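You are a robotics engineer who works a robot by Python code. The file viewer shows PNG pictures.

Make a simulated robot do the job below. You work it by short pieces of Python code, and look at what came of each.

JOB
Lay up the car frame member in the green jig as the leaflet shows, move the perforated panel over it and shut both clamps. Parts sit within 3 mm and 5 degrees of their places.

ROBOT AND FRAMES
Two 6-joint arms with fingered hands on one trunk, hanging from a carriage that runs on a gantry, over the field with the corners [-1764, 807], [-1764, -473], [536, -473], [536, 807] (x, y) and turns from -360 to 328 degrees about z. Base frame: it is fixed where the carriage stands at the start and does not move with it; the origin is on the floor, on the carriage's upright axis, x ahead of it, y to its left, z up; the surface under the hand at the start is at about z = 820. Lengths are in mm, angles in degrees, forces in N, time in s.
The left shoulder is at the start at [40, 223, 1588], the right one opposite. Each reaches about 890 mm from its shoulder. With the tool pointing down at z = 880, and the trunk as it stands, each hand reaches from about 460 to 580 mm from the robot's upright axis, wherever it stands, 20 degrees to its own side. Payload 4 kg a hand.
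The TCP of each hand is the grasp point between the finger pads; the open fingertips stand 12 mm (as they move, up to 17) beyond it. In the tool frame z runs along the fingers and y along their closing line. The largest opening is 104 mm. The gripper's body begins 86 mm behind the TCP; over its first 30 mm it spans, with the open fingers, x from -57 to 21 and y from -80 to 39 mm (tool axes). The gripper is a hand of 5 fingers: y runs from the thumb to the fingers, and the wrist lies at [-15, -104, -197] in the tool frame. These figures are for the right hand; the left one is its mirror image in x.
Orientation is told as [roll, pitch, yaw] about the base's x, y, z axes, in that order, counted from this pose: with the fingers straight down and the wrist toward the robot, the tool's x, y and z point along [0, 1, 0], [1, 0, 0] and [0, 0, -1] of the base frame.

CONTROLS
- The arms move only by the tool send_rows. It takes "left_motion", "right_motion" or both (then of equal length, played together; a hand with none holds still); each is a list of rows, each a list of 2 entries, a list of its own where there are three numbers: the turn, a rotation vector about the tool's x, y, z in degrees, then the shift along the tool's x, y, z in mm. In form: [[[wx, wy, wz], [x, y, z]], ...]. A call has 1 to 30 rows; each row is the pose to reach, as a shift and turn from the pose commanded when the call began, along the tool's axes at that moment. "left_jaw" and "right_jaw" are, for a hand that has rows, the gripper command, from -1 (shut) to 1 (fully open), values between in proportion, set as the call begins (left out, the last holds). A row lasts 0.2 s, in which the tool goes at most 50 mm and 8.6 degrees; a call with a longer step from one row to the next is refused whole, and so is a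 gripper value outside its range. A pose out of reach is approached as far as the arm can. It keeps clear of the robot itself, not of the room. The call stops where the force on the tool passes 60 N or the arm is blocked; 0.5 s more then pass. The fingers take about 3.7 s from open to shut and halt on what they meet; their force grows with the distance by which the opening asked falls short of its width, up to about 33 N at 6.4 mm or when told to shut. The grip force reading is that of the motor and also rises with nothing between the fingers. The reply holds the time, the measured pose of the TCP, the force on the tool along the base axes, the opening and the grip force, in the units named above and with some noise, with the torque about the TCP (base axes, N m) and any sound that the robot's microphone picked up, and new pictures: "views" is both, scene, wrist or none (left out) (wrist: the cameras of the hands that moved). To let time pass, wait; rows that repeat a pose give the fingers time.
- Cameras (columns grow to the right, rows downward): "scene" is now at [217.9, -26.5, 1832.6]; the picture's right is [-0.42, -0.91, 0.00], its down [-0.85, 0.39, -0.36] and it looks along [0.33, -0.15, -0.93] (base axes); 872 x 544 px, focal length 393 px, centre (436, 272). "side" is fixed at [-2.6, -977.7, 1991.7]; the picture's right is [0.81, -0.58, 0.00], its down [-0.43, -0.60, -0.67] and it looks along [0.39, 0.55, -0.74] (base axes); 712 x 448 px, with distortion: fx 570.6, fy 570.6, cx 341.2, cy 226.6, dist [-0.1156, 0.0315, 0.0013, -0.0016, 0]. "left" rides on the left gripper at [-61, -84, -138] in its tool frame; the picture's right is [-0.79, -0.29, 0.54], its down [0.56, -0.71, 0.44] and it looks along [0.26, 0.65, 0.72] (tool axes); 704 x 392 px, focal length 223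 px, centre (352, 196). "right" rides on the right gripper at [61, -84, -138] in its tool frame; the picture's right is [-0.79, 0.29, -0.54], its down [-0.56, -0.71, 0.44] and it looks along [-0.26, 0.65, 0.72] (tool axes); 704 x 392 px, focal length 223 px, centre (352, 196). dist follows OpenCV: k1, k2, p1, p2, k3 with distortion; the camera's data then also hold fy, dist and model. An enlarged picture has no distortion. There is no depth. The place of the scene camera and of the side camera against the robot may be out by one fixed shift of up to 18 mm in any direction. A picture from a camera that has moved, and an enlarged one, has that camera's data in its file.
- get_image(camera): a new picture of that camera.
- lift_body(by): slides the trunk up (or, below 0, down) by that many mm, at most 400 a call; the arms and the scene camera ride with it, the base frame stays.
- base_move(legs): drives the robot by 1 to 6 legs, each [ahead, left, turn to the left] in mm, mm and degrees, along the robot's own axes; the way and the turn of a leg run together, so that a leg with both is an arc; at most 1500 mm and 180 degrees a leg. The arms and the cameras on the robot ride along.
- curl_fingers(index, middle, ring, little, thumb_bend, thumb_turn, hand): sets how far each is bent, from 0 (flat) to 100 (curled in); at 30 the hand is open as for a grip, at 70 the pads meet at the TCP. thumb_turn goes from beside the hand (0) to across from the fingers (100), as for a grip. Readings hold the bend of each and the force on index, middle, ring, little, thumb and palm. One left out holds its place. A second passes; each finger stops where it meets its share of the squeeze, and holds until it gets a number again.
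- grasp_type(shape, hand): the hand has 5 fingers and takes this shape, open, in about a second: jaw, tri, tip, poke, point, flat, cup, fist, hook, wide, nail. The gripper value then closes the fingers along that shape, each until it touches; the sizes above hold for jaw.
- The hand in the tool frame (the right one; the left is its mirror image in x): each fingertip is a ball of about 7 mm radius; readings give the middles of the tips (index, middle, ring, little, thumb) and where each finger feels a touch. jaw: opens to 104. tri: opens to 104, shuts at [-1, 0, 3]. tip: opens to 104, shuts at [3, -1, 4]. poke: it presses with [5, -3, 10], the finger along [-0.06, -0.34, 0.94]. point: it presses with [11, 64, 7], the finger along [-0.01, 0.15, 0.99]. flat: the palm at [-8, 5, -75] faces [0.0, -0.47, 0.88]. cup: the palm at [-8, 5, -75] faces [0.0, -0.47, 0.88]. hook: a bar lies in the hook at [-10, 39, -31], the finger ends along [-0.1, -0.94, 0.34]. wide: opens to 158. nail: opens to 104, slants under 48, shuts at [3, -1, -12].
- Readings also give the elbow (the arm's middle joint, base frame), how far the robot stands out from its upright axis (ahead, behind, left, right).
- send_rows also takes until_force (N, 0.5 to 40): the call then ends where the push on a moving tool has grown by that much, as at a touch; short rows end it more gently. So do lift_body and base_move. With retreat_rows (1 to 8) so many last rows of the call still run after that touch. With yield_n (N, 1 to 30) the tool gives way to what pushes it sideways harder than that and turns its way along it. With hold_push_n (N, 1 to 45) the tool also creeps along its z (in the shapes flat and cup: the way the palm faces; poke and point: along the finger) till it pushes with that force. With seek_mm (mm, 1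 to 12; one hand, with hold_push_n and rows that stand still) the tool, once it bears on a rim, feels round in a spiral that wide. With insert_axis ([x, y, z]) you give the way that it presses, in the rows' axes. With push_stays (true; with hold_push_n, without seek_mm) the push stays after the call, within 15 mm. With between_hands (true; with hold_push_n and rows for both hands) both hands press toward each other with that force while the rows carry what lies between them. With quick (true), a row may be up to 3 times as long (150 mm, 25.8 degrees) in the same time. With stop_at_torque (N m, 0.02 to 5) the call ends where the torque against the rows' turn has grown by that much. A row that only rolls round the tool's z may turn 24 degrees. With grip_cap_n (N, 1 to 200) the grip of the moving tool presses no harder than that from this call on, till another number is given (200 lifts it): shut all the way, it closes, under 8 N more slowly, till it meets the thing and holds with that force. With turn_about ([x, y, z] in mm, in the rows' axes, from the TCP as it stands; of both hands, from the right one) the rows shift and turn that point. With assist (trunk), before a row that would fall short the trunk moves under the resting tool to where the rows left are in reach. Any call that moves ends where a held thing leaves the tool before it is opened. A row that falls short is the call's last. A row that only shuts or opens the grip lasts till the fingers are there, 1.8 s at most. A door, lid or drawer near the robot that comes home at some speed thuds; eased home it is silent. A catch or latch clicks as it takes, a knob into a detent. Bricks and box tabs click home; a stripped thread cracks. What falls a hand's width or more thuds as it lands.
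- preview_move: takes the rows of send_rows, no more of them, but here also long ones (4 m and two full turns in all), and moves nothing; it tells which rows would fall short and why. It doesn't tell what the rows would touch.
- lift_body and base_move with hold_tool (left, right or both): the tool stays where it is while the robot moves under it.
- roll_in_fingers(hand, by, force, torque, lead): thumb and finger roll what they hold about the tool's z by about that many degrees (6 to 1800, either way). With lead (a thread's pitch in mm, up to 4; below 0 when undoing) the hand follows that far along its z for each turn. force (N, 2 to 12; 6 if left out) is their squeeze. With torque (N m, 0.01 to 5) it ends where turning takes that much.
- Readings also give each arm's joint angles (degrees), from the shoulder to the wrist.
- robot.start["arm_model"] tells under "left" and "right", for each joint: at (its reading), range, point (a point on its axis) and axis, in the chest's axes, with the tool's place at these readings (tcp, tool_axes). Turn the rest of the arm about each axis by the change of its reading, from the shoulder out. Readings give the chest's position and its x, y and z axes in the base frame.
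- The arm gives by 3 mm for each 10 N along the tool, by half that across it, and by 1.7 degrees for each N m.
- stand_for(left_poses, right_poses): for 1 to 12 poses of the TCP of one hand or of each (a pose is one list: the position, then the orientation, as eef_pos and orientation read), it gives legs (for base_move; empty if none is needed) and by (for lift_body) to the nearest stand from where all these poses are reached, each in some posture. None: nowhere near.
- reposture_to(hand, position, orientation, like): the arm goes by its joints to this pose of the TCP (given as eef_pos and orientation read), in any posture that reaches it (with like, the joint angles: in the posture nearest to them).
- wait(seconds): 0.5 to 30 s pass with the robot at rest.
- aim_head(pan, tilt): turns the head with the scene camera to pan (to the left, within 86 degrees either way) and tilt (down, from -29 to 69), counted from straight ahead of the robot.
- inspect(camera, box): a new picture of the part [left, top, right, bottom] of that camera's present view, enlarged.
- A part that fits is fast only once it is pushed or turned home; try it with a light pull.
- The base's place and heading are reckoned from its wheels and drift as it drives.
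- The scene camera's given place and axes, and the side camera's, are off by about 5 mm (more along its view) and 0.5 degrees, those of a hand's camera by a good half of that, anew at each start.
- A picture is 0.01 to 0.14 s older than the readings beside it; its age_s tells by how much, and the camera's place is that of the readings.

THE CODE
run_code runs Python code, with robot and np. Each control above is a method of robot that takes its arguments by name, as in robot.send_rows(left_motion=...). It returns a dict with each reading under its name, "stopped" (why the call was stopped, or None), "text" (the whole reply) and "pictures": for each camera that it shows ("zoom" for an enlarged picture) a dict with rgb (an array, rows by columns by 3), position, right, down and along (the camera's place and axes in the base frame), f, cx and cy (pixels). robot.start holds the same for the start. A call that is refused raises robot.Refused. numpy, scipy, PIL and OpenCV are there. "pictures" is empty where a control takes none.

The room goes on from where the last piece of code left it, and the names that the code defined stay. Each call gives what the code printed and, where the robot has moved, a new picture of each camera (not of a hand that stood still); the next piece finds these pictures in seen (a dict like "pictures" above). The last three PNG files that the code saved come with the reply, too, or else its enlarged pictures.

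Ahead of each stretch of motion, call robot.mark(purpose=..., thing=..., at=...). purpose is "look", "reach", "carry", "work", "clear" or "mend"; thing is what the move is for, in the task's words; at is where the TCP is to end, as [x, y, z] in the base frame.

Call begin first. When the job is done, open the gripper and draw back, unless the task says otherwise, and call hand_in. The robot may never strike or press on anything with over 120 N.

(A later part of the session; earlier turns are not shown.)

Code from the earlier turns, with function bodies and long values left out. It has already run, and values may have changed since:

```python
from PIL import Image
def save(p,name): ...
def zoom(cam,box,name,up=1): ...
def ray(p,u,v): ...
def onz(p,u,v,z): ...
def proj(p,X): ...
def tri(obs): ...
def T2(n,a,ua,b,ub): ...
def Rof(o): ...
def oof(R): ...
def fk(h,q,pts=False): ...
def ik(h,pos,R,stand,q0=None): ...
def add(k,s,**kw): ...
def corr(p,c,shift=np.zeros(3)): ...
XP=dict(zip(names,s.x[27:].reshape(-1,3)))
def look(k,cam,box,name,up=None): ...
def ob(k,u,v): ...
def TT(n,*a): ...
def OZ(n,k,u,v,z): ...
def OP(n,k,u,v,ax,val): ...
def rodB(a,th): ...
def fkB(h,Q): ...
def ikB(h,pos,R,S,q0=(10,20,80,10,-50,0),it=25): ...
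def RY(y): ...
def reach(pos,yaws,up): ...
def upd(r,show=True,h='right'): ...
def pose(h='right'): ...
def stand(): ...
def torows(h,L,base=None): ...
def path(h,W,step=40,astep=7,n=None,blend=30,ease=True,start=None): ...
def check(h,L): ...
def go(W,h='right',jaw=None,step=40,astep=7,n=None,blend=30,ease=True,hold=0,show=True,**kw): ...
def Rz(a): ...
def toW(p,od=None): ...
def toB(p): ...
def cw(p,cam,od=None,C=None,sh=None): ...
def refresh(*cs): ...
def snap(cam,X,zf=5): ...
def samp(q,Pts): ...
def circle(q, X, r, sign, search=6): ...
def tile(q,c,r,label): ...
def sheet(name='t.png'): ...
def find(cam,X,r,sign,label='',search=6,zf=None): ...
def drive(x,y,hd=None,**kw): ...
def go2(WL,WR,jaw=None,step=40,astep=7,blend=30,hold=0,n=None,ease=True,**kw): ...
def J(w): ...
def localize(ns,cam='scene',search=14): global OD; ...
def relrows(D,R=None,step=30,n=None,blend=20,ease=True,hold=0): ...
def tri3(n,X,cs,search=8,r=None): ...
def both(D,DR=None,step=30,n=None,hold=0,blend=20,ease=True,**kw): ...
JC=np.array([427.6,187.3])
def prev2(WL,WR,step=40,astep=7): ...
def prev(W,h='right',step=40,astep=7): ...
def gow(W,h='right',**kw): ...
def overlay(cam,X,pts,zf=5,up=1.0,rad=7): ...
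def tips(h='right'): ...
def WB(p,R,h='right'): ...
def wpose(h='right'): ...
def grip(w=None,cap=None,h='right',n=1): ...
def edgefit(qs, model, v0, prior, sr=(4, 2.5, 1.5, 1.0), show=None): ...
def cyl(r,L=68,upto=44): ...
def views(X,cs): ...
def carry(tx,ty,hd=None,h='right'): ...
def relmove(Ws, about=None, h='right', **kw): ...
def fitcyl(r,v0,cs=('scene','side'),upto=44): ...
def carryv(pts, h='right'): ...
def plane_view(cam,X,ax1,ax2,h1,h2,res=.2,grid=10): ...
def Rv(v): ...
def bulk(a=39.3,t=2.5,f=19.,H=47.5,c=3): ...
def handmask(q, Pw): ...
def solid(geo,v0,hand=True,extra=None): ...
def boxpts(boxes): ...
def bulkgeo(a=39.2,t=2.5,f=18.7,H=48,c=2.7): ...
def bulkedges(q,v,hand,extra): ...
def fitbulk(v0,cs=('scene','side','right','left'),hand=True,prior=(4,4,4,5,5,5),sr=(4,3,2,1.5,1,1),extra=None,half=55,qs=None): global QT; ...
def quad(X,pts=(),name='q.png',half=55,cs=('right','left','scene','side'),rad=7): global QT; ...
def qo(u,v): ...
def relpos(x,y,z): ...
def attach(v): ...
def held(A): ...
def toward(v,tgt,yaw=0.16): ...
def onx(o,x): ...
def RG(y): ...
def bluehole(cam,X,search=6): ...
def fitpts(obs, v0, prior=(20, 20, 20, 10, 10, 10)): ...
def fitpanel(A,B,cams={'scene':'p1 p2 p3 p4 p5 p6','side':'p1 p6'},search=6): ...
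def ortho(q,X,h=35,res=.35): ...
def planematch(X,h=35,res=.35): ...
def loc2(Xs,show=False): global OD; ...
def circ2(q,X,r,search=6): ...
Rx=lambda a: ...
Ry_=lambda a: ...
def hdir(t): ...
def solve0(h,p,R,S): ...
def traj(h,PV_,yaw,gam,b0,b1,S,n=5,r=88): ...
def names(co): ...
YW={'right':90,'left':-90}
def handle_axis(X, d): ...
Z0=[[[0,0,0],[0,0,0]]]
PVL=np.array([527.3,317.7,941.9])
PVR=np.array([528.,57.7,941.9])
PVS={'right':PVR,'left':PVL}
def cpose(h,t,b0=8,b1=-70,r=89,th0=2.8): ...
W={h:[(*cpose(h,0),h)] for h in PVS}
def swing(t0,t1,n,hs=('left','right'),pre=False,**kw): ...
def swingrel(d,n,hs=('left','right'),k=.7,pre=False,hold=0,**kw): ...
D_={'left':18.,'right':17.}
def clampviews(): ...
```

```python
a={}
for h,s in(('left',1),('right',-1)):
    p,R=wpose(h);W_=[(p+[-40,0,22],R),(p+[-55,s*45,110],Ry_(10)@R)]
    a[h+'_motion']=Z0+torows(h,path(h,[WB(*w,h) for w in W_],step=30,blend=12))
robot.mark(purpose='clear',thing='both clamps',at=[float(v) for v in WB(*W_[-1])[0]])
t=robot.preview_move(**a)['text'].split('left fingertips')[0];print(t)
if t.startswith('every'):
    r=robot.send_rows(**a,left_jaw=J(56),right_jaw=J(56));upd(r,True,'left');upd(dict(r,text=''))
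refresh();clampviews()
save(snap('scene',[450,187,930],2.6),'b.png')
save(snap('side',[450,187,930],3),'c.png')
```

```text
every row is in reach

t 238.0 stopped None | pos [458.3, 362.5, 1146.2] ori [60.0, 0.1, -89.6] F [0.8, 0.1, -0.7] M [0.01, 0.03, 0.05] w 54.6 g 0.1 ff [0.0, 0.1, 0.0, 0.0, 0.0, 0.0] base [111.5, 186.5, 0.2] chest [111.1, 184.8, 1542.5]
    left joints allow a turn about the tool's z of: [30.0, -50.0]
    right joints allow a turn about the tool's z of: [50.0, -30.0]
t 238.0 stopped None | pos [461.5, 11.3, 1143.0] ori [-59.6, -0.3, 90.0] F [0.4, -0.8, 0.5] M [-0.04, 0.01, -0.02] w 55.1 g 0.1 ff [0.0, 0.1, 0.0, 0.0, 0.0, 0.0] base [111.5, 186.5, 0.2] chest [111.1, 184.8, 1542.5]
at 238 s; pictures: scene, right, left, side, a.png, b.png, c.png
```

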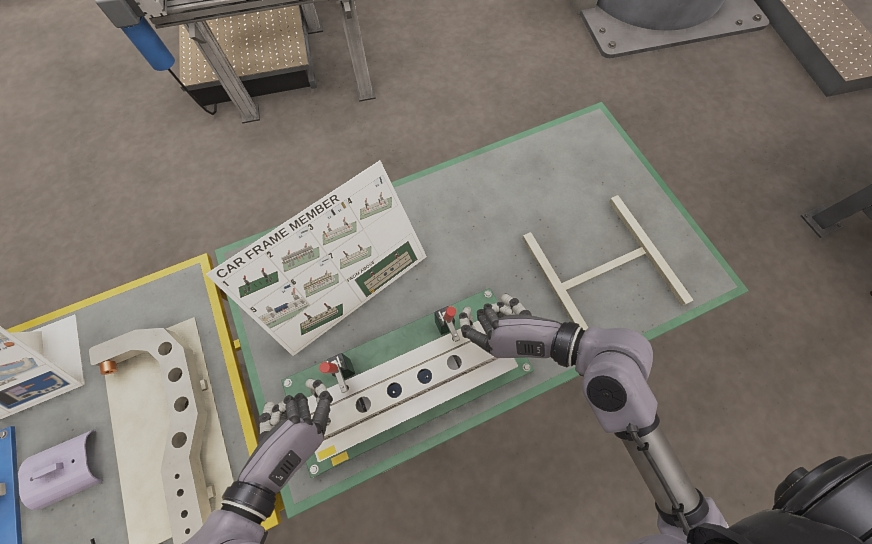

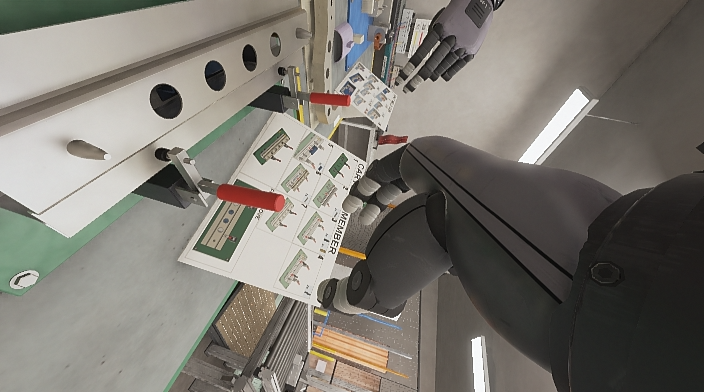

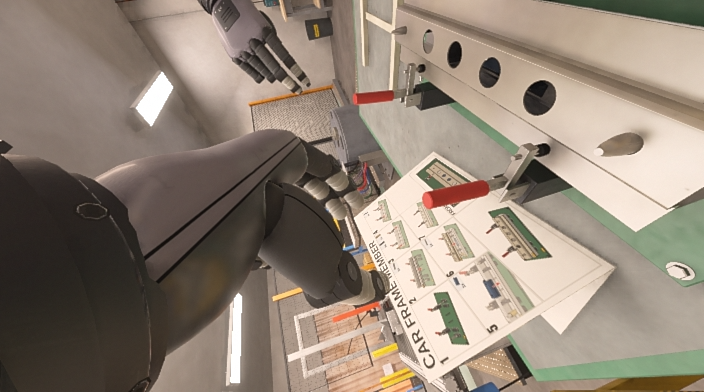

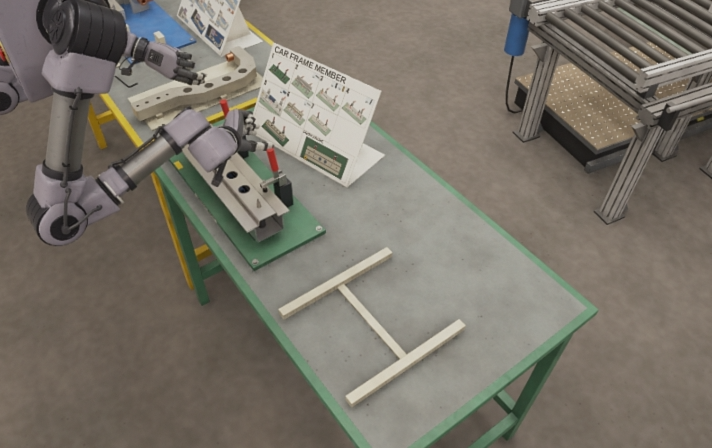

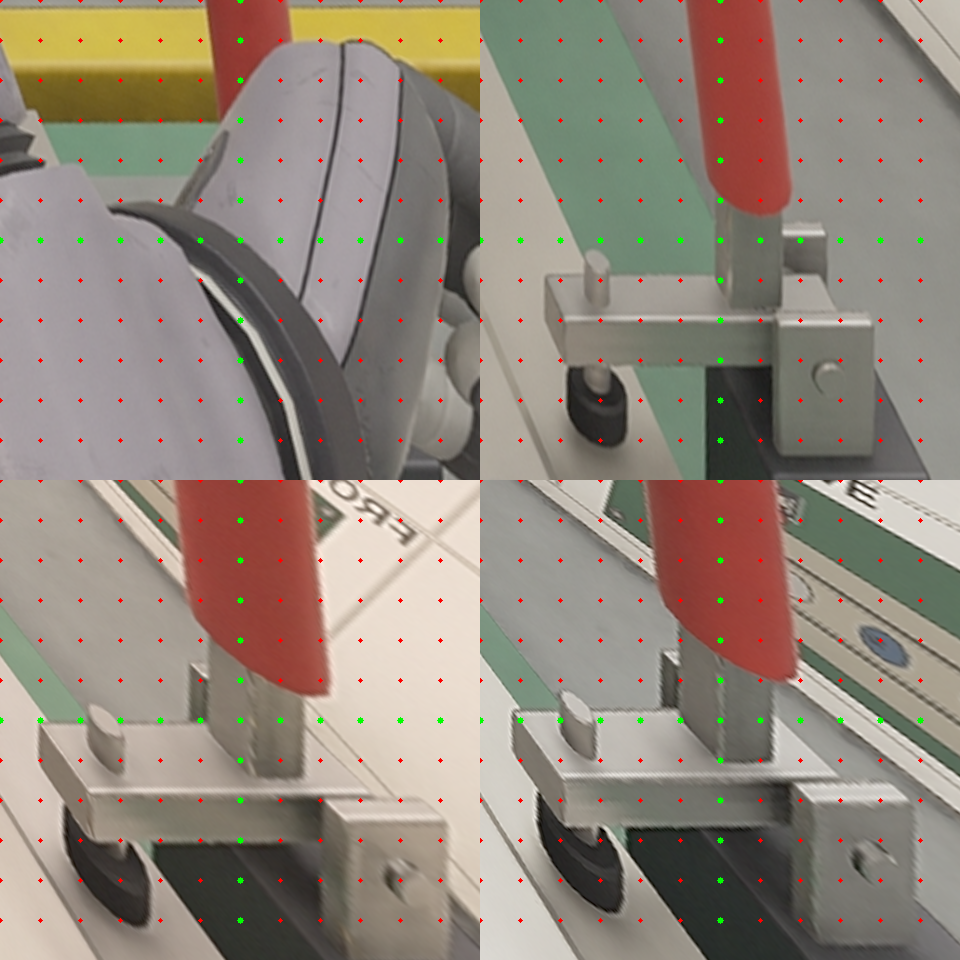

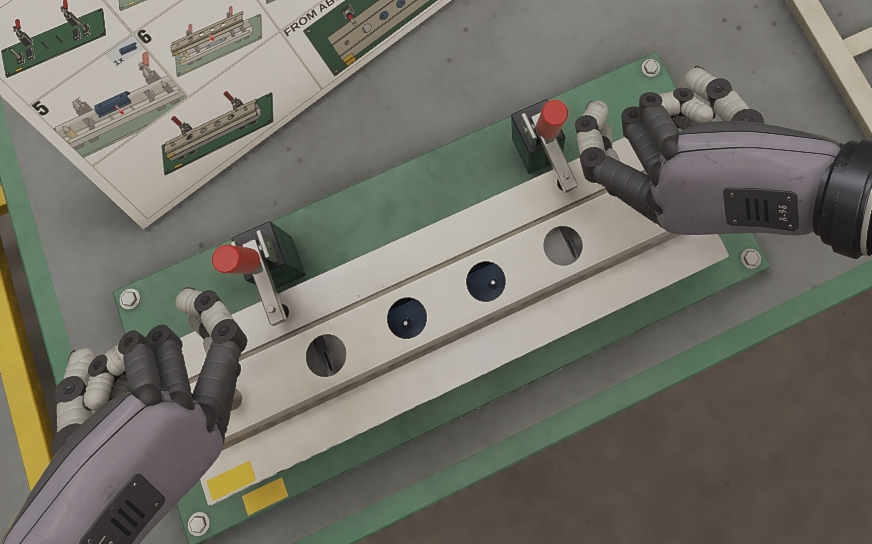

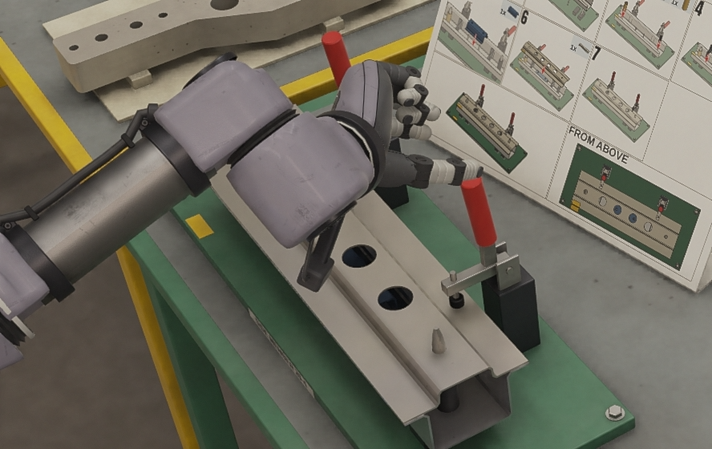

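```python
localize('boltFR boltNR boltNL boltFL pinM1 pinM2',search=6)
A,B=fitpanel(np.r_[XP['pinL'][:2],931.6],np.r_[XP['pinR'][:2],931.6],cams={'scene':'p2 p3 p4 p5','side':'p4 p5'},search=3)
print(A-XP['pinL'],B-XP['pinR'])
save(snap('side',[748,110,870],5.8),'a.png')
ims=[plane_view('scene',np.array([JC[0],JC[1]+s*108,906.7]),np.array([0,-1.,0]),np.array([-1.,0,0]),30,30,res=.15) for s in(1,-1)]
Image.fromarray(np.hstack(ims)).save('b.png')
save(snap('side',[427,-20,900],5.8),'c.png')
```

```text
OD [-0.38  0.33 -0.  ] {'boltFR': [0.0, -0.1], 'boltNR': [-0.0, -0.1], 'boltNL': [-0.1, 0.1], 'boltFL': [0.2, 0.2], 'pinM1': [-0.0, -0.0], 'pinM2': [-0.0, -0.1]}
p1 [427.83 372.59 931.72] p6 [427.92   2.59 932.61] {'scp2': [-0.0, 0.0], 'scp3': [0.0, -0.1], 'scp4': [-0.0, -0.1], 'scp5': [0.0, 0.2], 'sip4': [0.0, -0.0], 'sip5': [-0.0, 0.0]}
[  0.75   0.31 -27.4 ] [ -0.21   0.32 -26.65]
at 238 s; pictures: a.png, b.png, c.png
```

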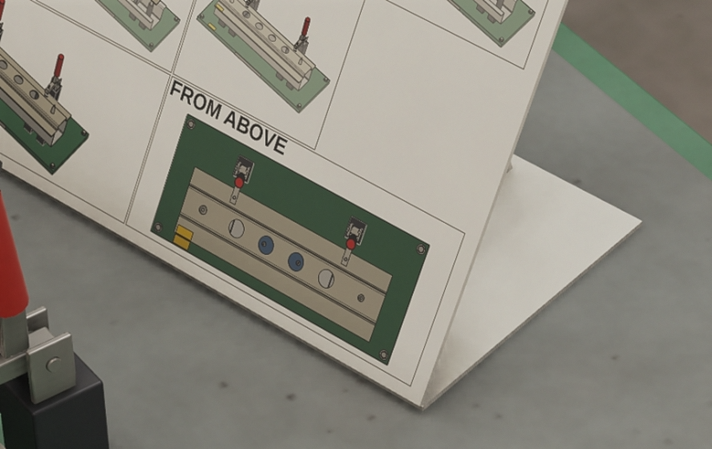

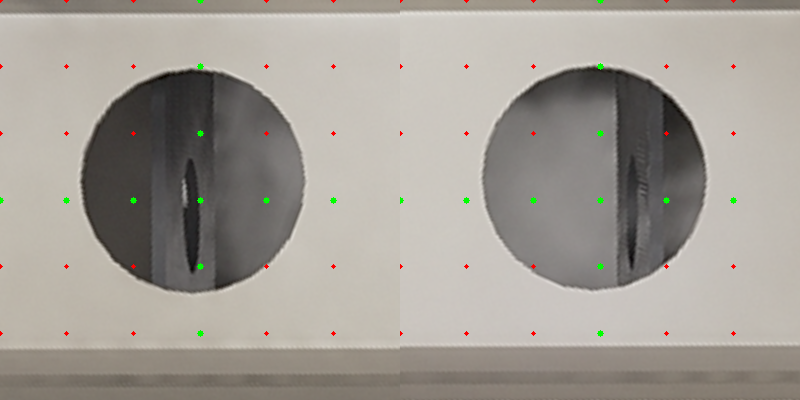

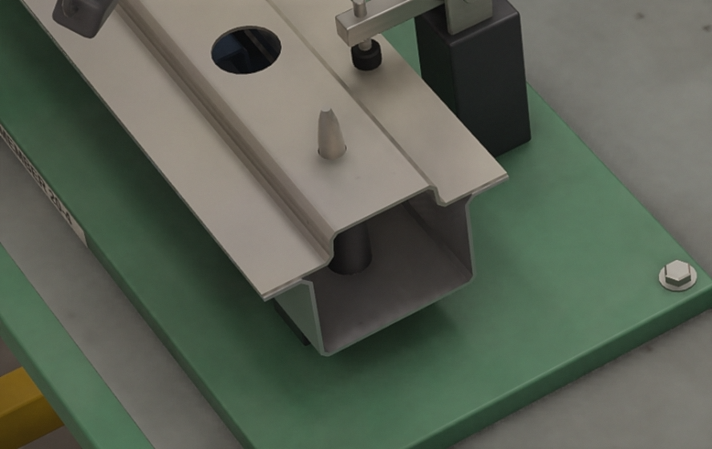

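Request:
hand_in()

```text
Handed in.
```

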